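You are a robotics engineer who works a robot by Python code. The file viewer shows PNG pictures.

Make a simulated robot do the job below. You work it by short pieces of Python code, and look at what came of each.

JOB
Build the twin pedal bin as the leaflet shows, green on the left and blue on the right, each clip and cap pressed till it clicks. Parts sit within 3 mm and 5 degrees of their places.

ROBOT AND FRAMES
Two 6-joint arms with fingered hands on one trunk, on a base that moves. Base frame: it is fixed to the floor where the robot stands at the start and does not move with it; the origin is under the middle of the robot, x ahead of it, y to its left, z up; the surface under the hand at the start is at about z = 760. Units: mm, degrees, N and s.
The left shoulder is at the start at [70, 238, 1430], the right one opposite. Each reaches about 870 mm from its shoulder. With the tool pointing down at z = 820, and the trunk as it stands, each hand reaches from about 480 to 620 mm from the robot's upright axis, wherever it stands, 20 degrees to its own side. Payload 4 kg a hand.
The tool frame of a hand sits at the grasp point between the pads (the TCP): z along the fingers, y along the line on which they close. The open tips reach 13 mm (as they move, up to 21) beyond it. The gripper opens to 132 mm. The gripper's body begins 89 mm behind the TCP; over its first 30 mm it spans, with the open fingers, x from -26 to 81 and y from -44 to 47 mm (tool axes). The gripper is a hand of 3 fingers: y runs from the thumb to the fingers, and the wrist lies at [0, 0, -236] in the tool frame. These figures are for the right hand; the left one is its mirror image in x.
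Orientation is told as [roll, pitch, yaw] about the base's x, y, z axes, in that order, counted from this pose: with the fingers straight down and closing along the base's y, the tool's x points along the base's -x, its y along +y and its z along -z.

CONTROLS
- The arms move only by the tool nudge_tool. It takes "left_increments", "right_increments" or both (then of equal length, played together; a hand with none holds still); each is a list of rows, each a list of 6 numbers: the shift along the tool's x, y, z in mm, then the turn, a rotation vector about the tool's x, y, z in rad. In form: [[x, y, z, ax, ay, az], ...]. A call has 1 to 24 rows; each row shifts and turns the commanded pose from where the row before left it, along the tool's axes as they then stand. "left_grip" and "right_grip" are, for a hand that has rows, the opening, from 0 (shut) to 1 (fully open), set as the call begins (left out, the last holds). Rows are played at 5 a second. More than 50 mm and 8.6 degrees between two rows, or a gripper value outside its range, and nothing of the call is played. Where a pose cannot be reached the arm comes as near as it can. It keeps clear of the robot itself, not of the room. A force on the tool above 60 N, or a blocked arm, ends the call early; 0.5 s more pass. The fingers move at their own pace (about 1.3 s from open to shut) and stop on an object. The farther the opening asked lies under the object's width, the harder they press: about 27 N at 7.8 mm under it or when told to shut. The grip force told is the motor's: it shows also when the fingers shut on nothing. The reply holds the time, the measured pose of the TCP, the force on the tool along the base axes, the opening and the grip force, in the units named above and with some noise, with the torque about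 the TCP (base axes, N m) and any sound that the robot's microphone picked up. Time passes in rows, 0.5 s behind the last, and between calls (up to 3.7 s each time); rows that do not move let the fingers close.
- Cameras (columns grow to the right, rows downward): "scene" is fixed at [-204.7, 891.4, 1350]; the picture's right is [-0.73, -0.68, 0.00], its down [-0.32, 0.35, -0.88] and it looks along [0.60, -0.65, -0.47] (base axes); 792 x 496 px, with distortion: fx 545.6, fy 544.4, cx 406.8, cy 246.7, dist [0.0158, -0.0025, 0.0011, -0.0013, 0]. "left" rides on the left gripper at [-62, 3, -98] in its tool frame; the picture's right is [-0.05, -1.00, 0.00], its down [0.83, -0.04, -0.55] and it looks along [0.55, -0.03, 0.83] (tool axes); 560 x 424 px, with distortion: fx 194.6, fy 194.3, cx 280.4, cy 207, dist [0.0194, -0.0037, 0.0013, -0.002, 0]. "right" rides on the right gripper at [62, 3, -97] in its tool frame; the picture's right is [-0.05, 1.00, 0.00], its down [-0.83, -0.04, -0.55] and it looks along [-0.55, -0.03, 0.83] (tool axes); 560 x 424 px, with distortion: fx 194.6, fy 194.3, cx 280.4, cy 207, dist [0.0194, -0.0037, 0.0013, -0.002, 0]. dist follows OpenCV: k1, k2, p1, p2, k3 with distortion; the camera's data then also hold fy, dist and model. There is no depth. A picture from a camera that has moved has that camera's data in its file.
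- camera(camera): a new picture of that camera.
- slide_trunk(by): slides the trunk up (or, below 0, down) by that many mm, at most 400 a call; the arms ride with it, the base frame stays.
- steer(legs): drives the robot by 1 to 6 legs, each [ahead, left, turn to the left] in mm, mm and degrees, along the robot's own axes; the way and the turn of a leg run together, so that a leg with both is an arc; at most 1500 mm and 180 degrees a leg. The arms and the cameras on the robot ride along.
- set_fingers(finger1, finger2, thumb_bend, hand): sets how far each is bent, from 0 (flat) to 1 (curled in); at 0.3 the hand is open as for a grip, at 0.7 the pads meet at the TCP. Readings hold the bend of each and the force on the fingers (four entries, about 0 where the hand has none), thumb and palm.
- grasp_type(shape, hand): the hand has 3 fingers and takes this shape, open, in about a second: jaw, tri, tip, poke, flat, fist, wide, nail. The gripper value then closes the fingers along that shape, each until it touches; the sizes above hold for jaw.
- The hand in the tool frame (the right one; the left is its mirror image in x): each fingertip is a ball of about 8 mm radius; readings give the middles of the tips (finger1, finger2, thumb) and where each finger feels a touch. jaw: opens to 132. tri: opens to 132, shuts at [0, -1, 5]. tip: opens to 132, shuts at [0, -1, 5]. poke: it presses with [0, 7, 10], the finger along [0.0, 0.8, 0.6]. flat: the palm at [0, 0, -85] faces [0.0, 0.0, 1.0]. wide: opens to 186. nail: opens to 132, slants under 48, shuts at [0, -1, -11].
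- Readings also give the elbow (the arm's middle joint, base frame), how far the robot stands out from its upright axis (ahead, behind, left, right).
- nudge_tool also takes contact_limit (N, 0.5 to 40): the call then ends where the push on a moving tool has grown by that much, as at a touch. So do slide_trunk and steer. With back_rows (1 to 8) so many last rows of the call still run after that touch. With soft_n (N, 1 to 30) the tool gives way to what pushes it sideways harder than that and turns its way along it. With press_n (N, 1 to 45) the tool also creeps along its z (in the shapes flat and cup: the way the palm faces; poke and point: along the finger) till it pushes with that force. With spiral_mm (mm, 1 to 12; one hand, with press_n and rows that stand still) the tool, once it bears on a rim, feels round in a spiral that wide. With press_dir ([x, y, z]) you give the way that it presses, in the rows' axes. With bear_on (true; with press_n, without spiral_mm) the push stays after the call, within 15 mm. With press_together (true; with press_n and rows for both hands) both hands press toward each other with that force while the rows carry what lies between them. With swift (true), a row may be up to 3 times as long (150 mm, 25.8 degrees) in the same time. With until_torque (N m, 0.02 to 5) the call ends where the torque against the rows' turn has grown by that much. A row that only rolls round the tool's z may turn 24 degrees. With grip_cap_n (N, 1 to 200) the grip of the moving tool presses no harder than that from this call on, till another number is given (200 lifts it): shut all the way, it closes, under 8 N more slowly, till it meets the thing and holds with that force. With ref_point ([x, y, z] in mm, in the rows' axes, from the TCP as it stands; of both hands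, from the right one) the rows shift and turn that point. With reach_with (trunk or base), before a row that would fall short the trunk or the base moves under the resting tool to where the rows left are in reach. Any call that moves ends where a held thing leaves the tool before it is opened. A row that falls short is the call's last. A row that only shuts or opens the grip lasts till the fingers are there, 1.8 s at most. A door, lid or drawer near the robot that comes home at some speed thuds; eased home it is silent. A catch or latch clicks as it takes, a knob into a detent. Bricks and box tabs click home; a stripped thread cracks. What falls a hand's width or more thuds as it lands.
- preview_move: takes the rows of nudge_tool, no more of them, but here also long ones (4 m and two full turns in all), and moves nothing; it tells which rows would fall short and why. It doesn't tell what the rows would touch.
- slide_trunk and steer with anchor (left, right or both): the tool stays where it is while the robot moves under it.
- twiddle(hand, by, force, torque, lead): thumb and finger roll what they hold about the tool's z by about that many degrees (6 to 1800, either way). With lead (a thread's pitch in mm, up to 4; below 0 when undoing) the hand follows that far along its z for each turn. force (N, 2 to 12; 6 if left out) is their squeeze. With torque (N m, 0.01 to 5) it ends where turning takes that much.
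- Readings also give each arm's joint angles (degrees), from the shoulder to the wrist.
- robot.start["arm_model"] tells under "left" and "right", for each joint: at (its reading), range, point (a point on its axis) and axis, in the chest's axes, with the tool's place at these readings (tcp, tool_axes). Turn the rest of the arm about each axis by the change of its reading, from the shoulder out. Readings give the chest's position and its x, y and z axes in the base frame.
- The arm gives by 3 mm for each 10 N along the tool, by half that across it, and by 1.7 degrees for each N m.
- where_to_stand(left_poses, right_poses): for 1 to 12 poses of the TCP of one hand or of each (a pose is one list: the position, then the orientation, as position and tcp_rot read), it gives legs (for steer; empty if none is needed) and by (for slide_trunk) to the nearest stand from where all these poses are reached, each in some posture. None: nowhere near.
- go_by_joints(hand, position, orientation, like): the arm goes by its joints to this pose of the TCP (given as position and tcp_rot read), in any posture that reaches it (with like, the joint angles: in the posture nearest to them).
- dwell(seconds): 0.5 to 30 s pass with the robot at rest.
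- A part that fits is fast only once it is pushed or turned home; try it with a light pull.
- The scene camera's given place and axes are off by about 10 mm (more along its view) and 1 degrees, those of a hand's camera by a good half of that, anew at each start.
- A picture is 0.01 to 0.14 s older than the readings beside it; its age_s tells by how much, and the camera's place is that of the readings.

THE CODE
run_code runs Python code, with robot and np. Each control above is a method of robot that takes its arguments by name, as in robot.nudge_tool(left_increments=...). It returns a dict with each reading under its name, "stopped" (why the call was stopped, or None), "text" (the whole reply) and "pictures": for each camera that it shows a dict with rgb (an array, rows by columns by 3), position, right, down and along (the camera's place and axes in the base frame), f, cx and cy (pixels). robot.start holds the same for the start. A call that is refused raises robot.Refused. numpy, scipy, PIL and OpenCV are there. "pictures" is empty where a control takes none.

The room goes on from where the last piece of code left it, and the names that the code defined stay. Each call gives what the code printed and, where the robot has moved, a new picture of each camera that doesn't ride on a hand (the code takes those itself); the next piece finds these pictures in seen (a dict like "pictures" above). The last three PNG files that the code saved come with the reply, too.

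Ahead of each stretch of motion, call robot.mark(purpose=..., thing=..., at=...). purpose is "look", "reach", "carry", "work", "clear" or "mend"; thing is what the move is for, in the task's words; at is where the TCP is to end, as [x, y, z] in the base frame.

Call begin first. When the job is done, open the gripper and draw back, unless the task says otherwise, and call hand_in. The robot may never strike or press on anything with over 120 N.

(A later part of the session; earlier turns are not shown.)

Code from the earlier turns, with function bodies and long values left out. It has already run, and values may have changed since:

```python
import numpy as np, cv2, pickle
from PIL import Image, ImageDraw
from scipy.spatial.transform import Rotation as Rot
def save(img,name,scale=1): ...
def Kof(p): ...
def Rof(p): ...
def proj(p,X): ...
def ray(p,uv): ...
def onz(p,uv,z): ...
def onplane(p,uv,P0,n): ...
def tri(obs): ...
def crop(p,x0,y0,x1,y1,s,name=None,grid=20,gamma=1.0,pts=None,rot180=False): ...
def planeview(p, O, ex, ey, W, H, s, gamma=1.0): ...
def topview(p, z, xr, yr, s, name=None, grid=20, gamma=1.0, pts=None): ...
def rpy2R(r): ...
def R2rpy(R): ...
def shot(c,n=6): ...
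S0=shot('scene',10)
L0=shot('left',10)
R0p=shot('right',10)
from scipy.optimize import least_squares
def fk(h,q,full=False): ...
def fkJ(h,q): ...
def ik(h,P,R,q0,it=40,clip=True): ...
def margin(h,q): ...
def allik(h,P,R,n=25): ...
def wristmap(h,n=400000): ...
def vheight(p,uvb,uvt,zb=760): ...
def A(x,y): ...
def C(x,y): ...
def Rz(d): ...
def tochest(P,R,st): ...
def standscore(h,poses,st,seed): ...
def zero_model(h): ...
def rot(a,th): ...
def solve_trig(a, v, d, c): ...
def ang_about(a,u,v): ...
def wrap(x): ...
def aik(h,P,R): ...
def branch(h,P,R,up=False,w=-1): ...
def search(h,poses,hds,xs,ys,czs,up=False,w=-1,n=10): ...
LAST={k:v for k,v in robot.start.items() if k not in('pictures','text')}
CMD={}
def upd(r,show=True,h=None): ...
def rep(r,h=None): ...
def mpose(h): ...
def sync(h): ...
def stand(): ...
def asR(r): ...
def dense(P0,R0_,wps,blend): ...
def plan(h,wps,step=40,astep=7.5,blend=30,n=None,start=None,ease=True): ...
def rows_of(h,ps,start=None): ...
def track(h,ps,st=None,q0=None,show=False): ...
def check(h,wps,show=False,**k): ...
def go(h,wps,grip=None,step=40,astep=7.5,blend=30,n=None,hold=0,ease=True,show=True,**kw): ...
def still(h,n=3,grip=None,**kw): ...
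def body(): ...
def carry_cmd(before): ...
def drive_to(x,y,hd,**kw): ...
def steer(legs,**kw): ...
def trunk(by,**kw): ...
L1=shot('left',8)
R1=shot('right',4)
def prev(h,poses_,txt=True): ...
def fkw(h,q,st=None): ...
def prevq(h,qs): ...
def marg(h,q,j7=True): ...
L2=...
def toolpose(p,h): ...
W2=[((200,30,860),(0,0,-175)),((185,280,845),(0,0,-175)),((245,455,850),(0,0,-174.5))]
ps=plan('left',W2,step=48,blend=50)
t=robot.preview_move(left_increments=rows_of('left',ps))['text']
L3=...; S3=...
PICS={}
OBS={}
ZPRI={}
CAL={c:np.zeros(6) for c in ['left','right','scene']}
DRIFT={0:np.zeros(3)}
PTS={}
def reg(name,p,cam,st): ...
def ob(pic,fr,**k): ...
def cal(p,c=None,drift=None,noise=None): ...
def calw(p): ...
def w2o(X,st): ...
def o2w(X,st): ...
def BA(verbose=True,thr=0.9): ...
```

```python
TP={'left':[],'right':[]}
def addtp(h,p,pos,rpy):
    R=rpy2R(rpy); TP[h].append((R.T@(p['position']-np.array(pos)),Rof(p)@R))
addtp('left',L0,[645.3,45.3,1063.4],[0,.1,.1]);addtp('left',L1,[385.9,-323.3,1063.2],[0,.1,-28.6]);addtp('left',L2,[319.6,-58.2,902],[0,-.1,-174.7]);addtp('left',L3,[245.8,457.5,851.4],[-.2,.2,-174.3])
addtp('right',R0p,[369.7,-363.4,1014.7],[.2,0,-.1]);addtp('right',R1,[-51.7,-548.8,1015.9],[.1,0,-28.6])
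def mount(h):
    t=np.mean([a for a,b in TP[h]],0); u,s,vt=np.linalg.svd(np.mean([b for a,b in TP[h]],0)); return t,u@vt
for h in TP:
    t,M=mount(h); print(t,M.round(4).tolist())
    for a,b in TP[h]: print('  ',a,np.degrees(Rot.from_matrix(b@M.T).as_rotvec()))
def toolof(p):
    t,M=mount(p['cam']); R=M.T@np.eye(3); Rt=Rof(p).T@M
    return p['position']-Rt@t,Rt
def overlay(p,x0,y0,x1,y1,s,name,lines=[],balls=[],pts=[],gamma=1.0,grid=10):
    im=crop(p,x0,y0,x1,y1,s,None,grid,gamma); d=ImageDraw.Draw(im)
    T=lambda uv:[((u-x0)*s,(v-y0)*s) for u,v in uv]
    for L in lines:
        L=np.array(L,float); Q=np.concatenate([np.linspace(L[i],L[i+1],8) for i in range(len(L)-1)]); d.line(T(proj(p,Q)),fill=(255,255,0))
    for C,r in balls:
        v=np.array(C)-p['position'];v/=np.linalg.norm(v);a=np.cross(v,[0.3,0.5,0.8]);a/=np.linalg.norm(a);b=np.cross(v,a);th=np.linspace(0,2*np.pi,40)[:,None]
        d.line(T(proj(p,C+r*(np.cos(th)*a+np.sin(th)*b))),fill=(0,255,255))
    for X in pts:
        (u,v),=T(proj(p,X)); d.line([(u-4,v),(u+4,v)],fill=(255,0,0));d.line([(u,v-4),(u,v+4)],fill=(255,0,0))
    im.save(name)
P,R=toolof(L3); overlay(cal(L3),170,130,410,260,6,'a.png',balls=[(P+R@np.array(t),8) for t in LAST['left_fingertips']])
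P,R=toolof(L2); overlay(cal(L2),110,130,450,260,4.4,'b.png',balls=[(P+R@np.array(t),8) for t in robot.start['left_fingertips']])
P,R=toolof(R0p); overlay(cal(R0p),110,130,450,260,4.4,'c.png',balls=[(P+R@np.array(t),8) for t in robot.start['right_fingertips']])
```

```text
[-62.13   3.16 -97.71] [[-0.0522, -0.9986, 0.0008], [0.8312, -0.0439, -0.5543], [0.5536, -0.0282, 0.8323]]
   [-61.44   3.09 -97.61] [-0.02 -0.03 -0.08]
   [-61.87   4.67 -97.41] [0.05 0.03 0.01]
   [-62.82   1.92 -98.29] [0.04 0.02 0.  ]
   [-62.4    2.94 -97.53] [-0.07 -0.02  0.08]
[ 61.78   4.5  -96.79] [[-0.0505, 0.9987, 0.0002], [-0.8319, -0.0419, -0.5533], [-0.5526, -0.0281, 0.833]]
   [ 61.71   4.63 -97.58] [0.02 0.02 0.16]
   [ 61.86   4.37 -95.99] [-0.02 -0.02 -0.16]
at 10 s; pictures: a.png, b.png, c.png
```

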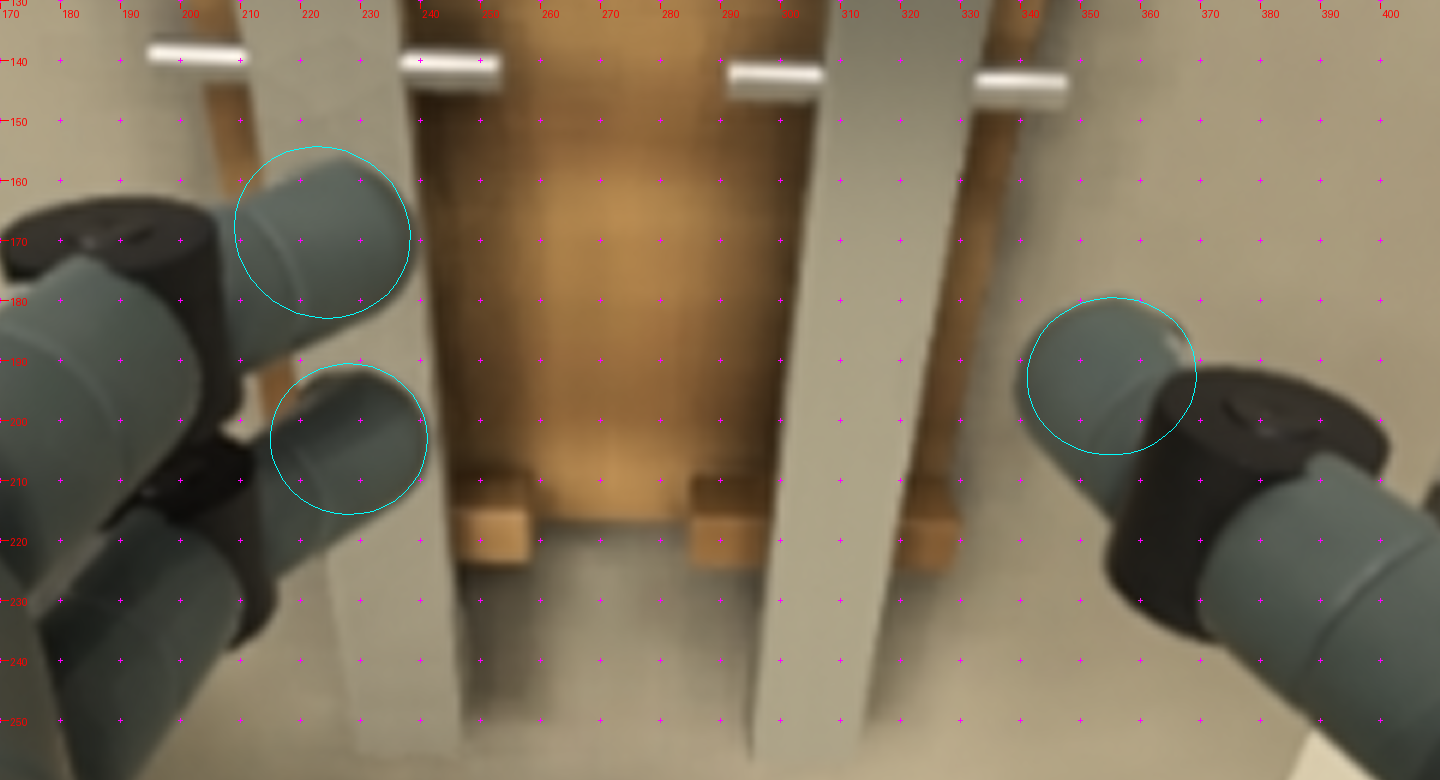

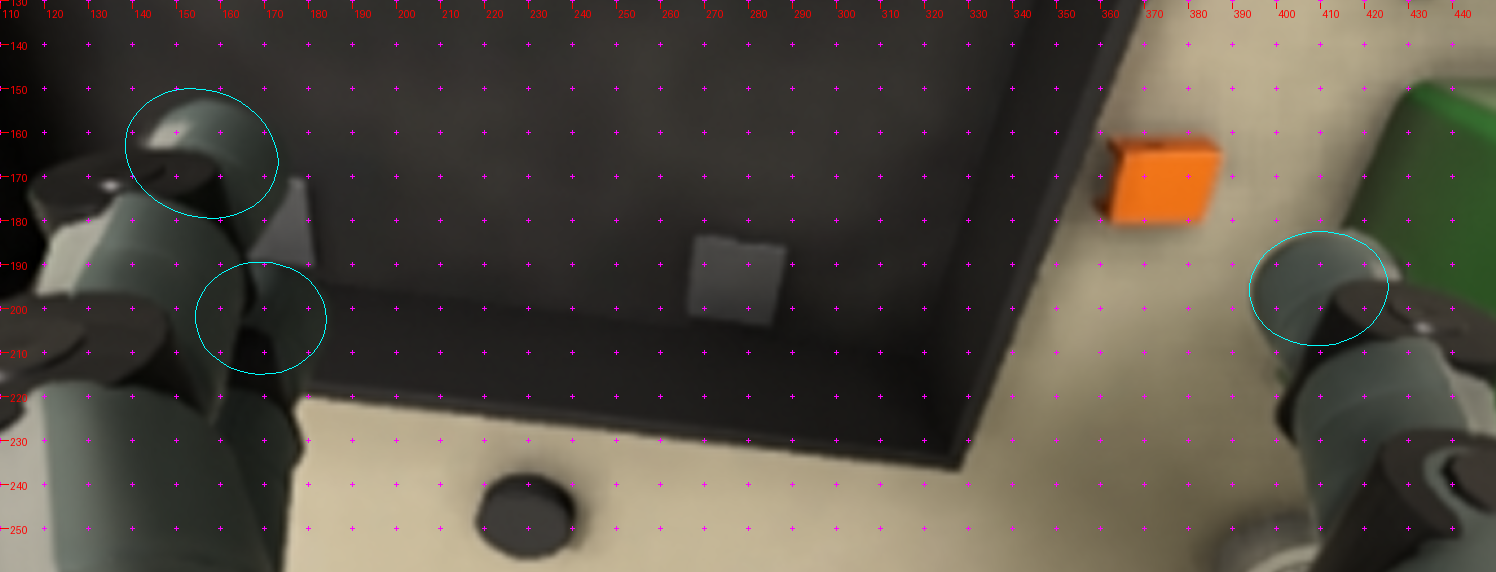

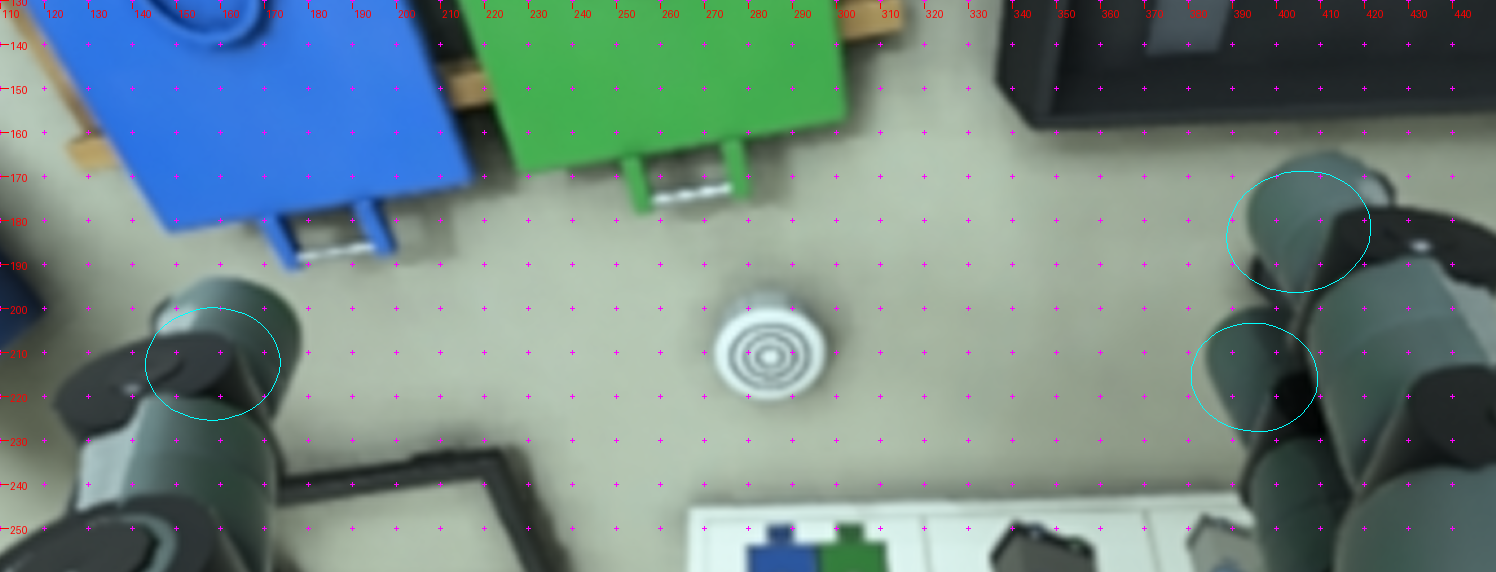

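```python
def orth(M): u,s,vt=np.linalg.svd(np.array(M,float)); return u@vt
MOUNT={'left':(np.array([-62.1,3.1,-97.6]),orth([[-0.0518,-0.9987,0.0006],[0.8314,-0.0433,-0.554],[0.5533,-0.0282,0.8325]])),
       'right':(np.array([62.1,3.1,-97.4]),orth([[-0.0518,0.9987,-0.0003],[-0.8314,-0.0433,-0.554],[-0.5533,-0.0282,0.8325]]))}
def mount(h): return MOUNT[h]
def intool(p):
    P,R=toolof(p); q=cal(p); q['position']=R.T@(q['position']-P); q['right'],q['down'],q['along']=Rof(q)@R; return q
T3=intool(L3); print(T3['position'])
for nm,uv,x in [('thumb mid',(456,242),-10),('thumb dist',(382,200),-9.5),('f mid',(130,205),-22),('f dist',(190,169),-21.5),('thumb mid outer',(490,260),-10),('thumb mid in',(425,240),-10),('f mid outer',(97,216),-22)]:
    print(nm,onplane(T3,uv,[x,0,0],[1,0,0]))
P,R=toolof(L3)
for a,b in [((456,242),(335+230/9,250+845/9)),((382,200),(335+268/9,250+975/9))]:
    X,e=tri([(calw(L3),a),(cal(S0),b)]); print(R.T@(w2o(X,1)-P),e)
T2=intool(L2)
for nm,uv,x in [('thumb mid',(456,242),-10),('thumb dist',(434,204),-9.5),('f mid',(113,209),-22),('f dist',(137,172),-21.5)]:
    print(nm,onplane(T2,uv,[x,0,0],[1,0,0]))
print('floor',onplane(cal(L1),[(160+402/8,100+1016/8),(160+473/8,100+990/8),(160+783/8,100+865/8)],[222.3,0,0],[1,0,0]))
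print(onplane(cal(L2),[(90+1038/4.5,156/4.5),(90+893/4.5,135/4.5)],[227.5,0,0],[1,0,0]))
print(onz(cal(L2),[(90+1103/4.5,51/4.5),(90+1090/4.5,95/4.5),(90+1442/4.5,126/4.5),(90+1395/4.5,170/4.5),(90+1420/4.5,176/4.5),(90+903/4.5,56/4.5),(160+925/5.5,140+533/5.5),(160+912/5.5,140+515/5.5)],818.5))
```

```text
[-56.65   8.42 -98.75]
thumb mid [-10.   -57.34 -47.24]
thumb dist [ -9.5  -43.35 -18.73]
f mid [-22.    51.95 -48.7 ]
f dist [-21.5   45.49 -19.03]
thumb mid outer [-10.   -62.37 -55.24]
thumb mid in [-10.   -46.34 -46.79]
f mid outer [-22.    57.02 -54.56]
[ -8.36 -59.74 -45.31] [0.2, 0.1]
[ -4.96 -48.06 -11.71] [0.7, 0.3]
thumb mid [-10.   -57.34 -47.24]
thumb dist [ -9.5  -67.59 -20.57]
f mid [-22.    55.24 -51.04]
f dist [-21.5   64.41 -24.33]
floor [[ 222.3   -32.29  763.25]
 [ 222.3   -61.14  765.45]
 [ 222.3  -176.26  767.65]]
[[227.5  -38.11 769.43]
 [227.5  -67.08 762.64]]
[[222.32 -38.36 818.5 ]
 [227.21 -38.91 818.5 ]
 [223.12  16.05 818.5 ]
 [228.95  11.33 818.5 ]
 [229.09  15.6  818.5 ]
 [227.05 -67.83 818.5 ]
 [420.93  13.16 818.5 ]
 [416.03   8.74 818.5 ]]
at 10 s; pictures: none, as the robot has not moved
```

```python
def sync(h):
    p=robot.camera(camera=h)['pictures'][h]; p=dict(p); p['cam']=h; CMD[h]=toolof(p)
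ST=1
def snap(h,name=None,n=6):
    p=shot(h,n); p['cam']=h; p['st']=ST
    if h!='scene':
        p['tips']=np.array(LAST[h+'_fingertips']); CMD[h]=toolof(p)
        print(name,'tool',CMD[h][0],R2rpy(CMD[h][1]))
    if name: reg(name,p,h,ST if h!='scene' else 0)
    return p
sync('left');sync('right')
u=np.array([np.cos(np.radians(7)),np.sin(np.radians(7)),0])
G=np.array([232.2,484.7,787.3])+40*u
robot.mark(purpose='reach',thing='green pedal',at=G.tolist())
go('left',[(G+[0,0,32],(0,0,-173)),(G,None)],grip=46,step=20,blend=15)
L4=snap('left','L4'); crop(L4,130,0,460,300,4,'a.png',grid=10)
```

```text
time: 12.7 | left_position: [271.4, 489.0, 788.6] | left_tcp_rot: [-0.1, -0.1, -173.5] | left_force: [0.2, 0.2, 0.0] | left_moment: [0.01, 0.02, 0.0] | left_gripper_width: 45.4 | left_grasp_force: 0.0 | left_finger forces: [0.0, 0.1, 0.1, 0.0, 0.0, 0.0] | left_fingertips: [[-11.0, 31.0, 4.8], [11.8, 30.7, 5.0], [0.3, -30.7, 4.0]] | left_joint angles: [-17.8, 52.2, 0.0, 38.5, 80.5, -49.7, -109.0] | left joints allow a turn about the tool's z of: [60.0, -280.0] | robot x, y, heading: [-203.0, -52.8, -28.7] | chest position: [-199.2, -52.3, 1429.3]
   err [-0.5  -0.57  1.3 ] [ 0.09  0.11 -0.5 ]
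L4 tool [269.51 490.63 787.42] [  -0.2     0.01 -173.43]
at 13 s; pictures: scene, a.png
```

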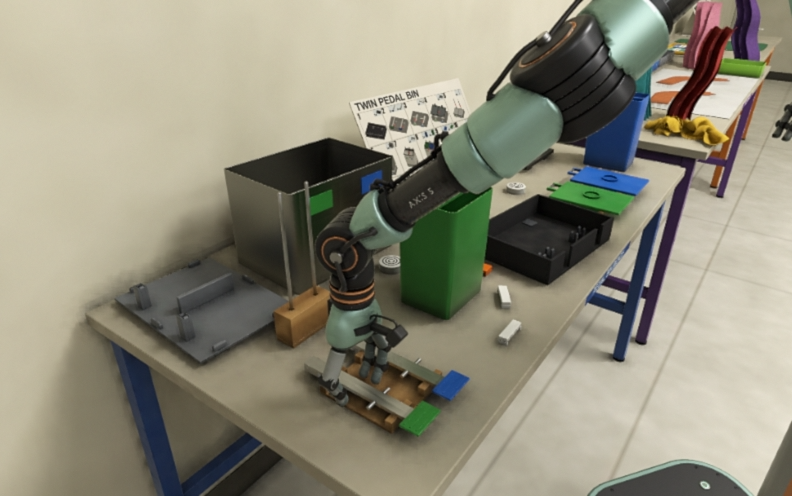

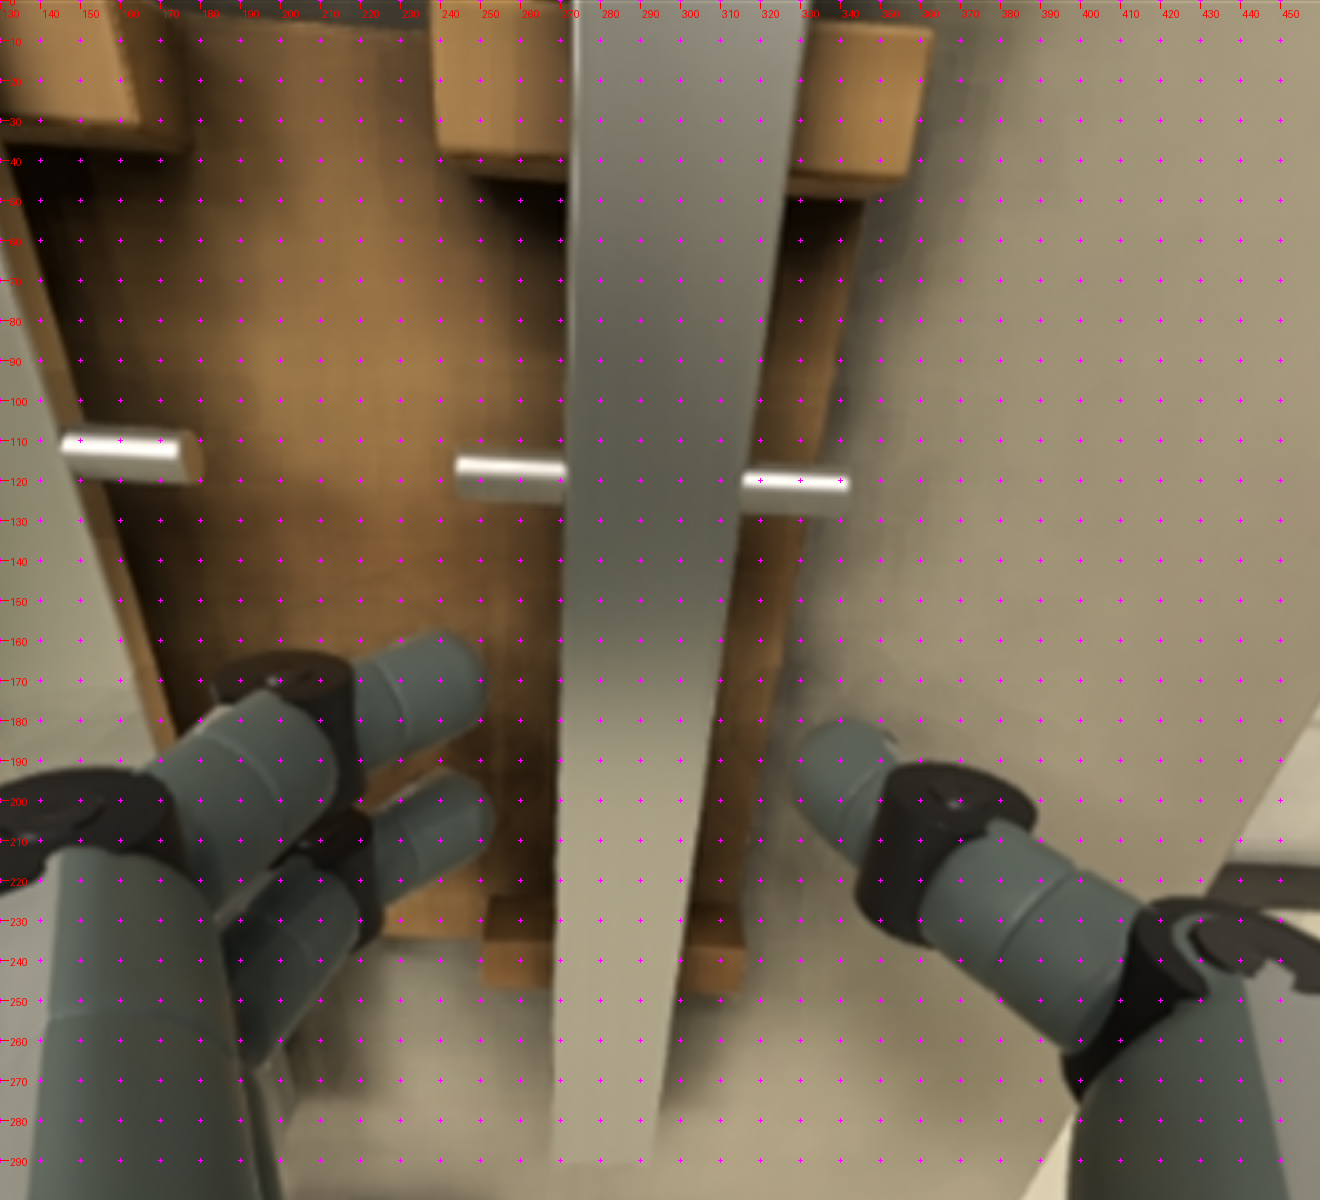

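```python
ob('L4',(130,0,4),gaL=(850,494),gaR=(456,477),baL=(192,457),k1=(935,32),k2=(906,176),gEL=(652,1163),gER=(550,1160))
BA()
for n in ['gaL','gaR','baL','baR','k1','k2','gEL','gER']: print(n,w2o(PTS[n],1).round(1))
T=intool(L4)
print(onz(T,[(130+x/4,y/4) for x,y in [(850,494),(456,477)]],6))
print(onz(T,[(130+x/4,y/4) for x,y in [(808,10),(578,10),(652,1163),(550,1160)]],3))
```

```text
left [-5.84  4.95  1.53  0.11 -0.18 -0.3 ] +- [0.7  1.04 1.26 0.1  0.11 0.1 ]
right [-0.88 -3.07 -3.08 -0.1  -0.03 -0.23] +- [1.88 1.85 1.57 0.18 0.15 0.17]
scene [-8.32  5.81  6.03 -0.25 -0.5   0.32] +- [3.7  3.27 3.48 0.16 0.19 0.15]
stand 1 [-1.98  0.47  0.14] +- [1.4  1.36 0.14]
S0 rms 0.34 [-0.01  0.01  0.   -0.   -0.    0.  ] [('gFR', 1.0), ('gRR', 1.4), ('bEL', 0.9)]
L0 rms 0.20 [ 0.   -0.03  0.01 -0.03 -0.01  0.04] []
R0 rms 0.14 [-0.01 -0.02 -0.02 -0.   -0.   -0.01] []
L1 rms 0.19 [-0.01  0.15 -0.17  0.07  0.03 -0.  ] []
L2 rms 0.11 [ 0.03 -0.04  0.31 -0.04 -0.01 -0.04] []
L3 rms 0.23 [ 0.25 -0.27 -0.3  -0.03 -0.04 -0.08] []
L4 rms 0.13 [-0.33  0.21  0.17  0.03  0.02  0.07] []
gaL [228.4 509.4 782.7]
gaR [234.7 460.7 780.7]
baL [237.7 429.4 782.2]
baR [244.4 379.6 780.4]
k1 [186.8 504.8 777.4]
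k2 [197.8 506.1 778. ]
gEL [366.4 512.1 785.2]
gER [371.2 490.4 783.5]
[[-38.85 -24.13   6.  ]
 [-38.39  25.31   6.  ]]
[[-80.17  -9.84   3.  ]
 [-79.08  11.28   3.  ]
 [ 99.47 -10.69   3.  ]
 [ 99.23  11.75   3.  ]]
at 13 s; pictures: none, as the robot has not moved
```

```python
P,R=CMD['left']
go('left',[(P+[0,-0.5,-1.2],None)],grip=0,hold=4)
robot.mark(purpose='carry',thing='green pedal',at=[311,-54,787])
P,R=CMD['left']
go('left',[(P+[-4,-3,40],None)],step=20)
L5=snap('left','L5'); crop(L5,130,0,460,300,4,'a.png',grid=10)
```

```text
time: 14.2 | left_position: [269.8, 488.3, 786.7] | left_tcp_rot: [-0.1, -0.1, -173.4] | left_force: [-0.6, -0.2, -0.3] | left_mean force: [0.04, 0.05, -0.08] | left_moment: [-0.03, -0.02, 0.04] | left_gripper_width: 19.2 | left_grasp_force: 26.9 | left_finger forces: [4.0, 4.1, 0.0, 0.0, 8.0, 0.0] | left_fingertips: [[-12.0, 16.7, 4.8], [12.6, 16.3, 6.0], [-0.1, -18.3, 3.9]] | left_touch: [[-12.0, 10.6, 5.0], [11.3, 10.3, 4.9], [-0.5, -10.8, 3.9]] | left_joint angles: [-17.5, 52.0, 0.0, 38.1, 80.4, -49.7, -109.2] | left joints allow a turn about the tool's z of: [60.0, -280.0] | robot x, y, heading: [-203.0, -52.8, -28.7] | chest position: [-199.3, -52.4, 1429.2]
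   err [ 0.29 -1.83  0.48] [-0.12  0.1   0.03]
time: 15.4 | left_position: [266.8, 487.0, 827.8] | left_tcp_rot: [-0.1, 0.0, -173.4] | left_force: [0.2, -0.5, -1.4] | left_moment: [0.03, -0.05, -0.01] | left_gripper_width: 18.6 | left_grasp_force: 27.2 | left_finger forces: [11.7, 11.6, 0.0, 0.0, 23.5, 0.0] | left_fingertips: [[-11.9, 16.8, 4.8], [12.6, 16.3, 6.0], [-0.4, -16.9, 2.5]] | left_touch: [[-11.4, 11.0, 4.9], [10.1, 10.9, 4.9], [0.2, -10.8, 3.0]] | left_joint angles: [-34.3, 60.9, 0.0, 55.4, 89.1, -46.1, -98.2] | left joints allow a turn about the tool's z of: [70.0, -270.0] | robot x, y, heading: [-203.0, -52.7, -28.7] | chest position: [-199.1, -51.9, 1429.2]
   err [ 1.29 -0.13  1.58] [-0.1  -0.    0.03]
L5 tool [267.58 486.58 826.62] [  -0.2     0.1  -173.49]
at 15 s; pictures: scene, a.png
```

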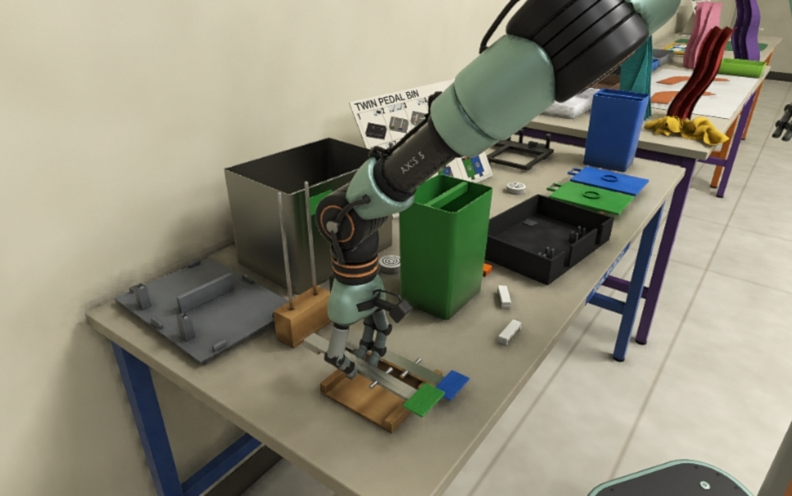

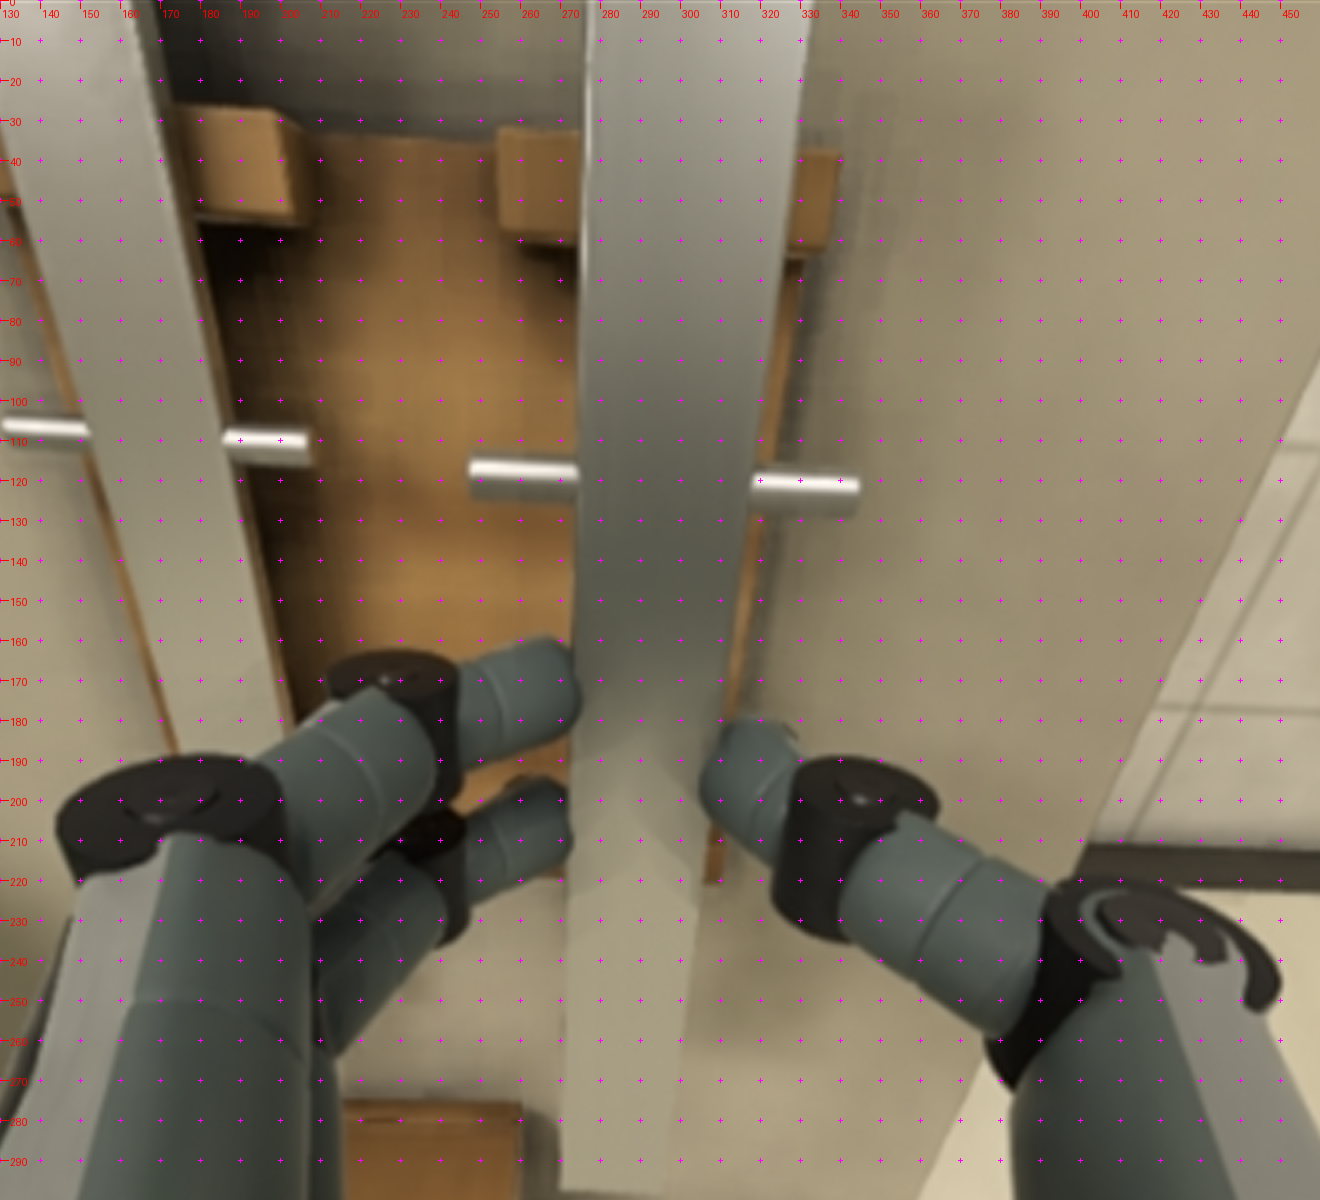

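```python
def fitpose(p,model,uvs,x0=None,w=None):
    model=np.array(model,float);uvs=np.array(uvs,float)
    f=lambda x:(proj(p,Rot.from_rotvec(np.radians(x[3:])).apply(model)+x[:3])-uvs).ravel()
    g=f if w is None else (lambda x:np.r_[f(x),(x-x0)*np.array(w)])
    s=least_squares(g,x0); return s.x,f(s.x).round(1)
def F(fr,pts): return [(fr[0]+x/fr[2],fr[1]+y/fr[2]) for x,y in pts]
PED=[(0,-24.7,0),(0,24.7,0),(138,-11,-3.3),(138,11,-3.3)]
print(fitpose(intool(L4),PED,F((130,0,4),[(850,494),(456,477),(652,1163),(550,1160)]),np.array([-40,0,6,0,0,0.]),[0,0,0,.5,0,0]))
print(fitpose(intool(L5),PED,F((130,0,4),[(860,496),(470,480),(662,1195),(559,1190)]),np.array([-40,0,6,0,0,0.]),[0,0,0,.5,0,0]))
W=[((180,320,830),(0,0,-176)),((176,50,848),(0,0,-180)),((309,-53.5,846),(0,0,-180.5))]
ps=plan('left',W,step=45,blend=40); print(len(ps),track('left',ps)); print([p.round(0).tolist() for p,r in ps])
t=robot.preview_move(left_increments=rows_of('left',ps))['text']; print(t)
```

```text
(array([-38.65,   0.6 ,   5.82,  -0.16,  -0.2 ,  -0.07]), array([-0.1,  0.4, -0.1, -0.4, -0.1, -0.1,  0.4,  0.1]))
(array([-38.27,  -0.95,   6.75,   0.31,   3.14,  -0.26]), array([-0.1,  0.4, -0.1, -0.4,  0.2, -0.3,  0. ,  0.3]))
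15 (np.float64(11.4), np.float64(13.6), array([  6.,   1.,   0.,  83.,   1., -90., -62.]))
[[257.0, 467.0, 827.0], [237.0, 428.0, 828.0], [216.0, 389.0, 829.0], [196.0, 349.0, 829.0], [182.0, 307.0, 831.0], [179.0, 263.0, 834.0], [179.0, 219.0, 837.0], [178.0, 175.0, 840.0], [177.0, 131.0, 843.0], [177.0, 86.0, 846.0], [189.0, 45.0, 847.0], [222.0, 15.0, 847.0], [257.0, -13.0, 847.0], [292.0, -40.0, 846.0], [309.0, -54.0, 846.0]]
every row is in reach
left fingertips at the last pose, as now bent (base frame): [[298.0, -70.0, 844.0], [322.0, -70.0, 844.0], [311.0, -37.0, 846.0]]
at 15 s; pictures: scene
```

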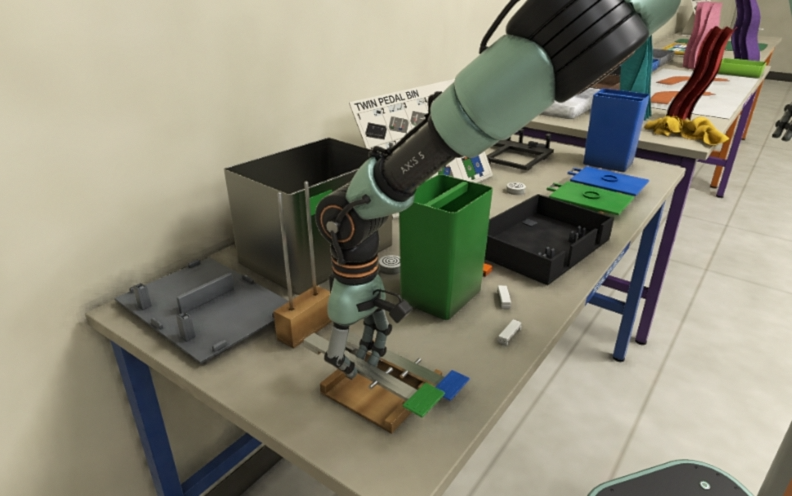

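```python
def tool_for(objP,objR,inP,inR):
    Rt=objR@inR.T; return np.array(objP,float)-Rt@np.array(inP,float),Rt
def rv(d): return Rot.from_rotvec(np.radians(d)).as_matrix()
Rx180=np.diag([1.,-1,-1])
inP=np.array([-38.3,-0.95,6.75]); inR=rv([0.3,3.1,-0.26])
Pt,Rt=tool_for([271.1,-53.6,838],Rz(-0.8)@Rx180,inP,inR); print(Pt,R2rpy(Rt))
W=[((178,320,830),(0,0,-176)),((174,50,848),(0,0,-180)),(Pt,Rt)]
go('left',W,step=45,blend=40)
L6=snap('left','L6'); crop(L6,130,0,460,300,4,'a.png',grid=10,gamma=0.6)
```

```text
[309.69 -55.23 842.67] [  0.31  -3.1  178.93]
time: 19.4 | left_position: [312.6, -55.2, 847.1] | left_tcp_rot: [0.6, -3.0, 179.3] | left_force: [0.2, 0.2, -1.7] | left_moment: [0.01, -0.01, -0.01] | left_gripper_width: 18.5 | left_grasp_force: 26.7 | left_finger forces: [11.9, 11.6, 0.1, 0.1, 23.6, 0.0] | left_fingertips: [[-11.9, 16.8, 4.8], [12.6, 16.3, 6.0], [-0.4, -16.9, 2.5]] | left_touch: [[-12.2, 11.2, 5.6], [11.3, 11.5, 4.9], [-0.1, -10.9, 3.4]] | left_joint angles: [8.0, 2.1, 0.0, 81.5, 4.0, -91.8, -62.4] | left joints allow a turn about the tool's z of: [110.0, -230.0] | robot x, y, heading: [-203.0, -52.8, -28.7] | chest position: [-198.2, -54.2, 1429.0]
   err [2.91 0.03 4.43] [-0.29 -0.09  0.38]
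L6 tool [311.64 -54.32 846.82] [  0.51  -2.94 179.35]
at 19 s; pictures: scene, a.png
```

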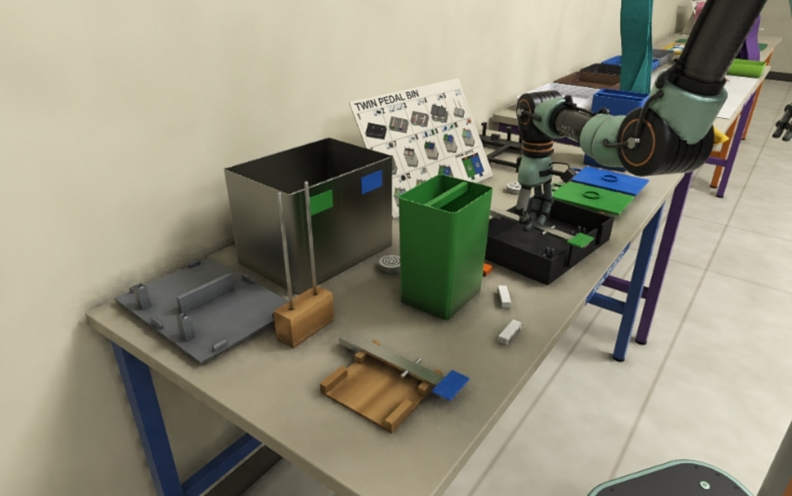

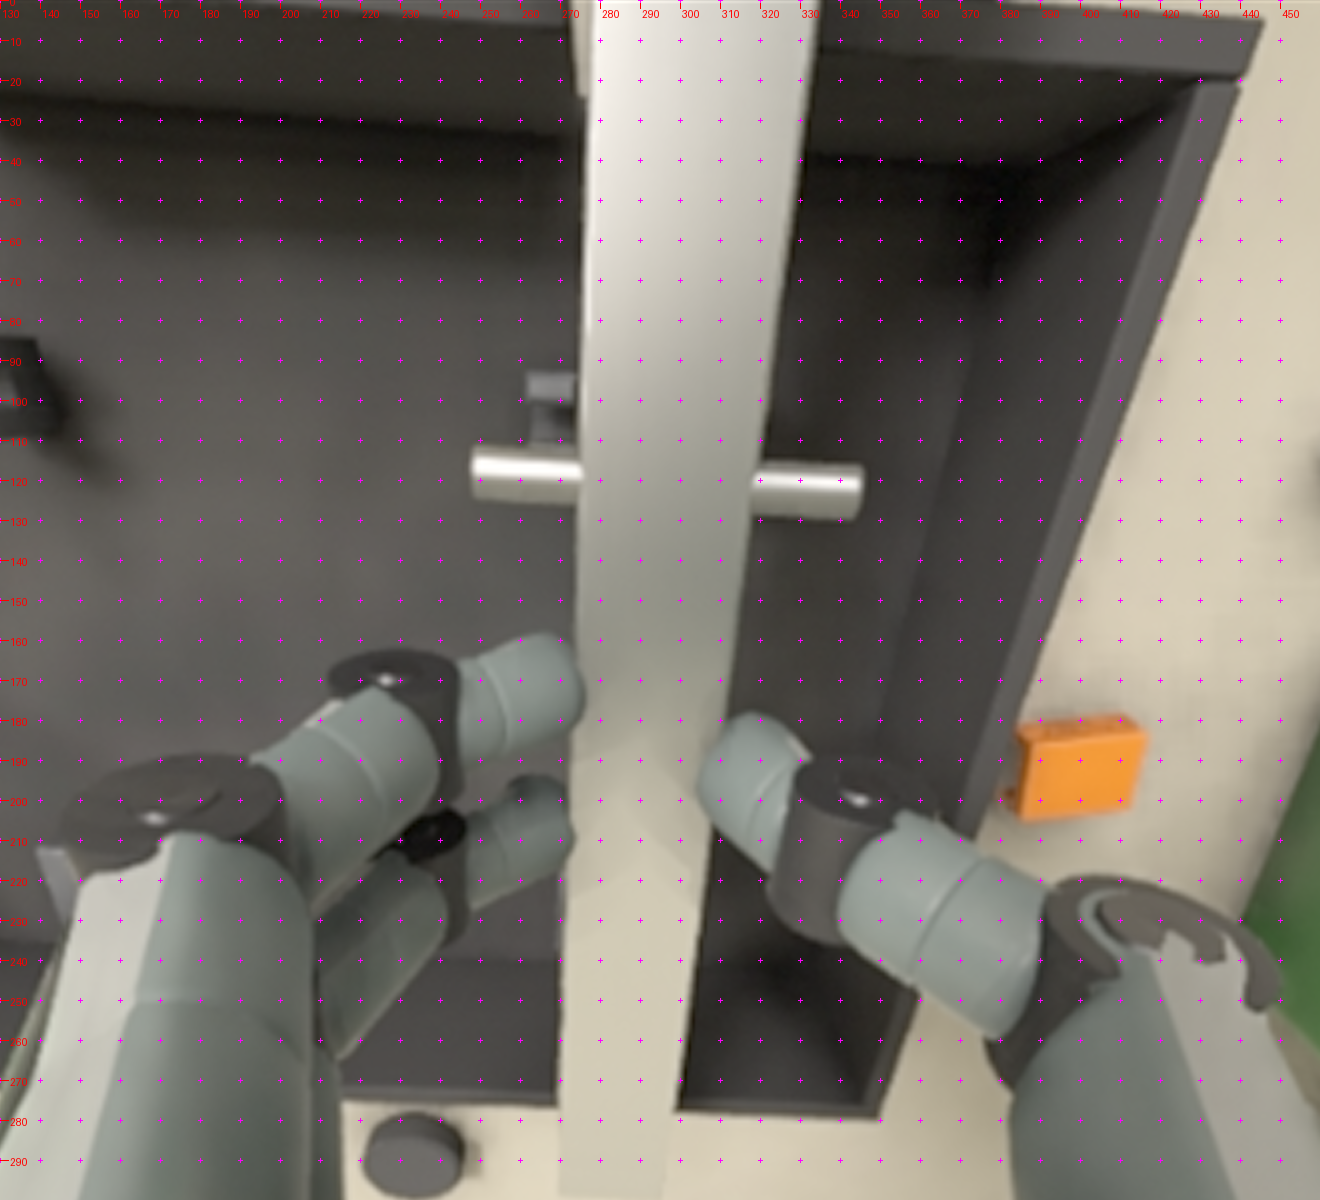

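```python
overlay(cal(L6),30,50,360,140,4.5,'a.png',gamma=0.55,pts=[w2o(PTS[n],1) for n in ['fRof','fRor','fRif','fRir','fLif','fLir','fLof','fLor']])
crop(L6,235,85,355,140,12,'b.png',grid=5,gamma=0.55)
crop(L6,250,260,370,320,10,'c.png',grid=5,gamma=1.2)
```

```text
at 19 s; pictures: a.png, b.png, c.png
```

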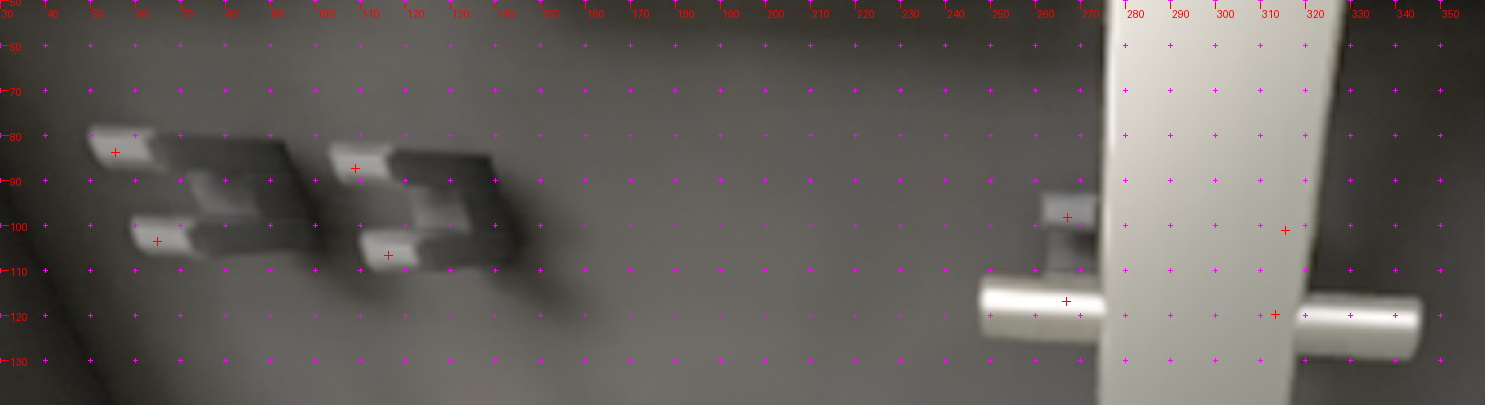

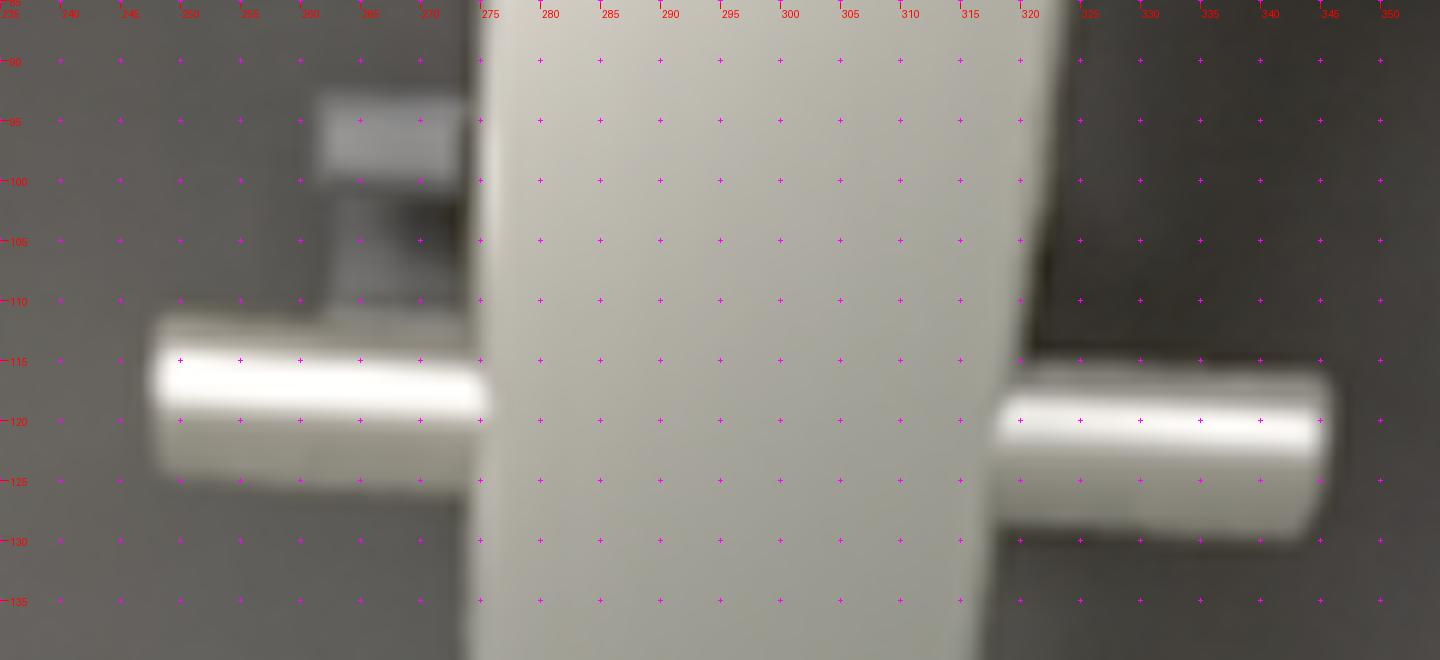

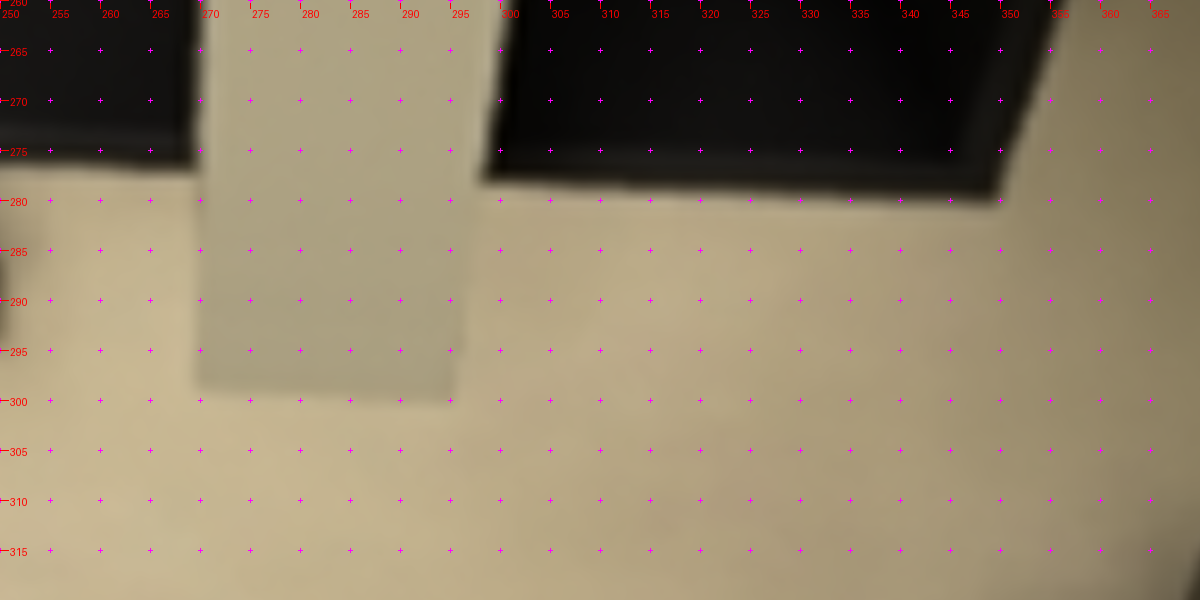

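```python
import inspect
ob('L6',(30,50,4.5),fRof=(122,146),fRor=(162,236),fRif=(362,163),fRir=(389,250))
ob('L6',(235,85,12),fLif=(391,141)); ob('L6',(130,0,4),tFL=(1264,20),disc=(414,1166)); ob('L6',(250,260,10),tRL=(1000,207))
NOISE={}
def BA(verbose=True,thr=0.9):
    names=[n for n in OBS if len(OBS[n])>=2]
    X0=np.array([tri([(calw(PICS[k]),uv) for k,uv in OBS[n].items()])[0] for n in names])
    pics=[k for k in PICS if any(k in OBS[n] for n in names)]; sts=[s for s in DRIFT if s>0]; cams=list(CAL)
    per={k:([i for i,n in enumerate(names) if k in OBS[n]],np.array([OBS[n][k] for n in names if k in OBS[n]])) for k in pics}
    x0=np.r_[np.concatenate([CAL[c] for c in cams]),np.concatenate([DRIFT[s] for s in sts]),np.zeros(6*len(pics)),X0.ravel()]
    a=18;b=a+3*len(sts);c_=b+6*len(pics)
    def f(x,det=False):
        X=x[c_:].reshape(-1,3); out=[];D={}
        for j,k in enumerate(pics):
            p=PICS[k]; ci=cams.index(p['cam']); dr=None
            if p['cam']!='scene' and p['st']>0: i=sts.index(p['st']); dr=x[a+3*i:a+3*i+3]
            e=proj(cal(p,x[6*ci:6*ci+6],dr,x[b+6*j:b+6*j+6]*(p['cam']!='scene')),X[per[k][0]])-per[k][1]; D[k]=e
            out.append(e.ravel()/0.35)
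        if det: return D
        out.append(x[:18]/np.array([3.5,3.5,3.5,.5,.5,.5]*2+[8,8,12,1,1,1]))
        out.append(x[a:b]/np.tile([30,30,3],len(sts)))
        out.append(x[b:c_]/np.tile([.7,.7,.7,.1,.1,.1],len(pics)))
        out.append(np.array([(X[i,2]-ZPRI[n][0])/ZPRI[n][1] for i,n in enumerate(names) if n in ZPRI]))
        for h,Xt,uv in TIPOBS:
            ci=cams.index(h); t,M=MOUNT[h]; q=dict(PICS['L0']); q['position']=t; q['right'],q['down'],q['along']=M
            out.append((proj(cal(q,x[6*ci:6*ci+6]),Xt)[0]-uv)/1.5)
        return np.concatenate(out)
    s=least_squares(f,x0,loss='soft_l1',f_scale=2.0,x_scale='jac',max_nfev=25); x=s.x
    cov=np.sqrt(np.diag(np.linalg.inv(s.jac.T@s.jac)))
    for i,c in enumerate(cams): CAL[c]=x[6*i:6*i+6].copy(); print(c,CAL[c],'+-',cov[6*i:6*i+6])
    for i,t in enumerate(sts): DRIFT[t]=x[a+3*i:a+3*i+3].copy(); print('stand',t,DRIFT[t],'+-',cov[a+3*i:a+3*i+3])
    for n,X in zip(names,x[c_:].reshape(-1,3)): PTS[n]=X
    for j,(k,e) in enumerate(f(x,True).items()):
        NOISE[k]=x[b+6*j:b+6*j+6].copy()
        if verbose: print(k,'rms %.2f'%np.sqrt((e**2).mean()),x[b+6*j:b+6*j+6],[(names[i],round(float(np.linalg.norm(v)),1)) for i,v in zip(per[k][0],e) if np.linalg.norm(v)>thr])
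# fingertip centres seen in the pictures
TIPOBS=[('left',(-11.7,38,5.5),(224.8,169.6)),('left',(11.7,38,5.5),(228.7,203.5)),('left',(0,-39.5,4.5),(354.0,193.0)),('left',(-12,74.4,5),(158,166.5)),('left',(0,-74.6,4.3),(409.8,195.8)),
        ('right',(0,-74.8,4),(162.3,206.2)),('right',(12,74.4,5),(409.5,178)),('right',(-12,74.4,5),(398.3,211.8))]
BA()
def caln(p): return cal(p,noise=NOISE.get(p.get('name')))
def intool(p):
    P,R=toolof(p); q=cal(p); q['position']=R.T@(q['position']-P); q['right'],q['down'],q['along']=Rof(q)@R; return q
def tool_from_cal(q):
    h=q['cam']; t,M=MOUNT[h]; n=dict(q); n['position']=t; n['right'],n['down'],n['along']=M; n=cal(n)
    Rt=Rof(q).T@Rof(n); return q['position']-Rt@n['position'],Rt
def calin(p,q):
    return q
print(tool_from_cal(caln(L6))[0],R2rpy(tool_from_cal(caln(L6))[1]),toolof(L6)[0])
fk_=np.array([w2o(PTS[n],1) for n in ['fRof','fRor','fRif','fRir','fLif','fLir','fLof','fLor']]); print(fk_, fk_[:4].mean(0),fk_[4:].mean(0))
print(fitpose(intool(L6),PED,[(235+1325/12,85+458/12),(235+155/12,85+394/12),(250+455/10,260+403/10),(250+195/10,260+388/10)],np.array([-40,0,6,0,0,0.]),[0,0,0,.5,0,0]))
```

```text
left [-5.85  4.93  1.14  0.07 -0.16 -0.24] +- [0.45 0.46 0.61 0.1  0.1  0.1 ]
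right [-1.24 -0.87 -1.96 -0.16 -0.1  -0.14] +- [0.69 0.68 0.73 0.19 0.15 0.16]
scene [-7.13  4.45  5.67 -0.22 -0.39  0.32] +- [3.66 2.83 3.65 0.14 0.17 0.14]
stand 1 [-0.3   0.26  0.17] +- [1.09 0.99 0.14]
S0 rms 0.34 [-0. -0. -0.  0.  0. -0.] [('gFR', 1.0), ('gRR', 1.4), ('bEL', 1.0)]
L0 rms 0.22 [ 0.03 -0.18 -0.07 -0.05 -0.03  0.07] []
R0 rms 0.14 [-0.03 -0.14 -0.2  -0.01 -0.   -0.02] []
L1 rms 0.18 [ 0.13  0.57 -0.34  0.08  0.01  0.01] []
L2 rms 0.13 [ 0.25 -0.37  0.73  0.01 -0.02 -0.07] []
L3 rms 0.23 [ 0.25 -0.48 -0.58  0.02 -0.01 -0.1 ] []
L4 rms 0.12 [-0.49  0.15  0.08  0.02 -0.01  0.07] []
L6 rms 0.15 [ 0.01  0.71  0.37 -0.06  0.04  0.01] []
[312.34 -54.36 846.81] [  0.55  -2.99 179.34] [311.64 -54.32 846.82]
[[ 262.35 -209.53  793.69]
 [ 274.02 -209.94  793.52]
 [ 262.84 -175.78  793.57]
 [ 274.36 -176.09  793.6 ]
 [ 264.26  -70.53  793.91]
 [ 276.21  -70.6   794.01]
 [ 264.83  -36.84  794.21]
 [ 276.69  -36.96  794.2 ]] [ 268.39 -192.83  793.6 ] [270.5  -53.73 794.08]
(array([-39.22,  -1.07,   6.91,   0.57,   4.03,  -0.11]), array([ 0. , -0.1,  0. ,  0.1,  0.1, -0.3, -0.1,  0.3]))
at 19 s; pictures: none, as the robot has not moved
```

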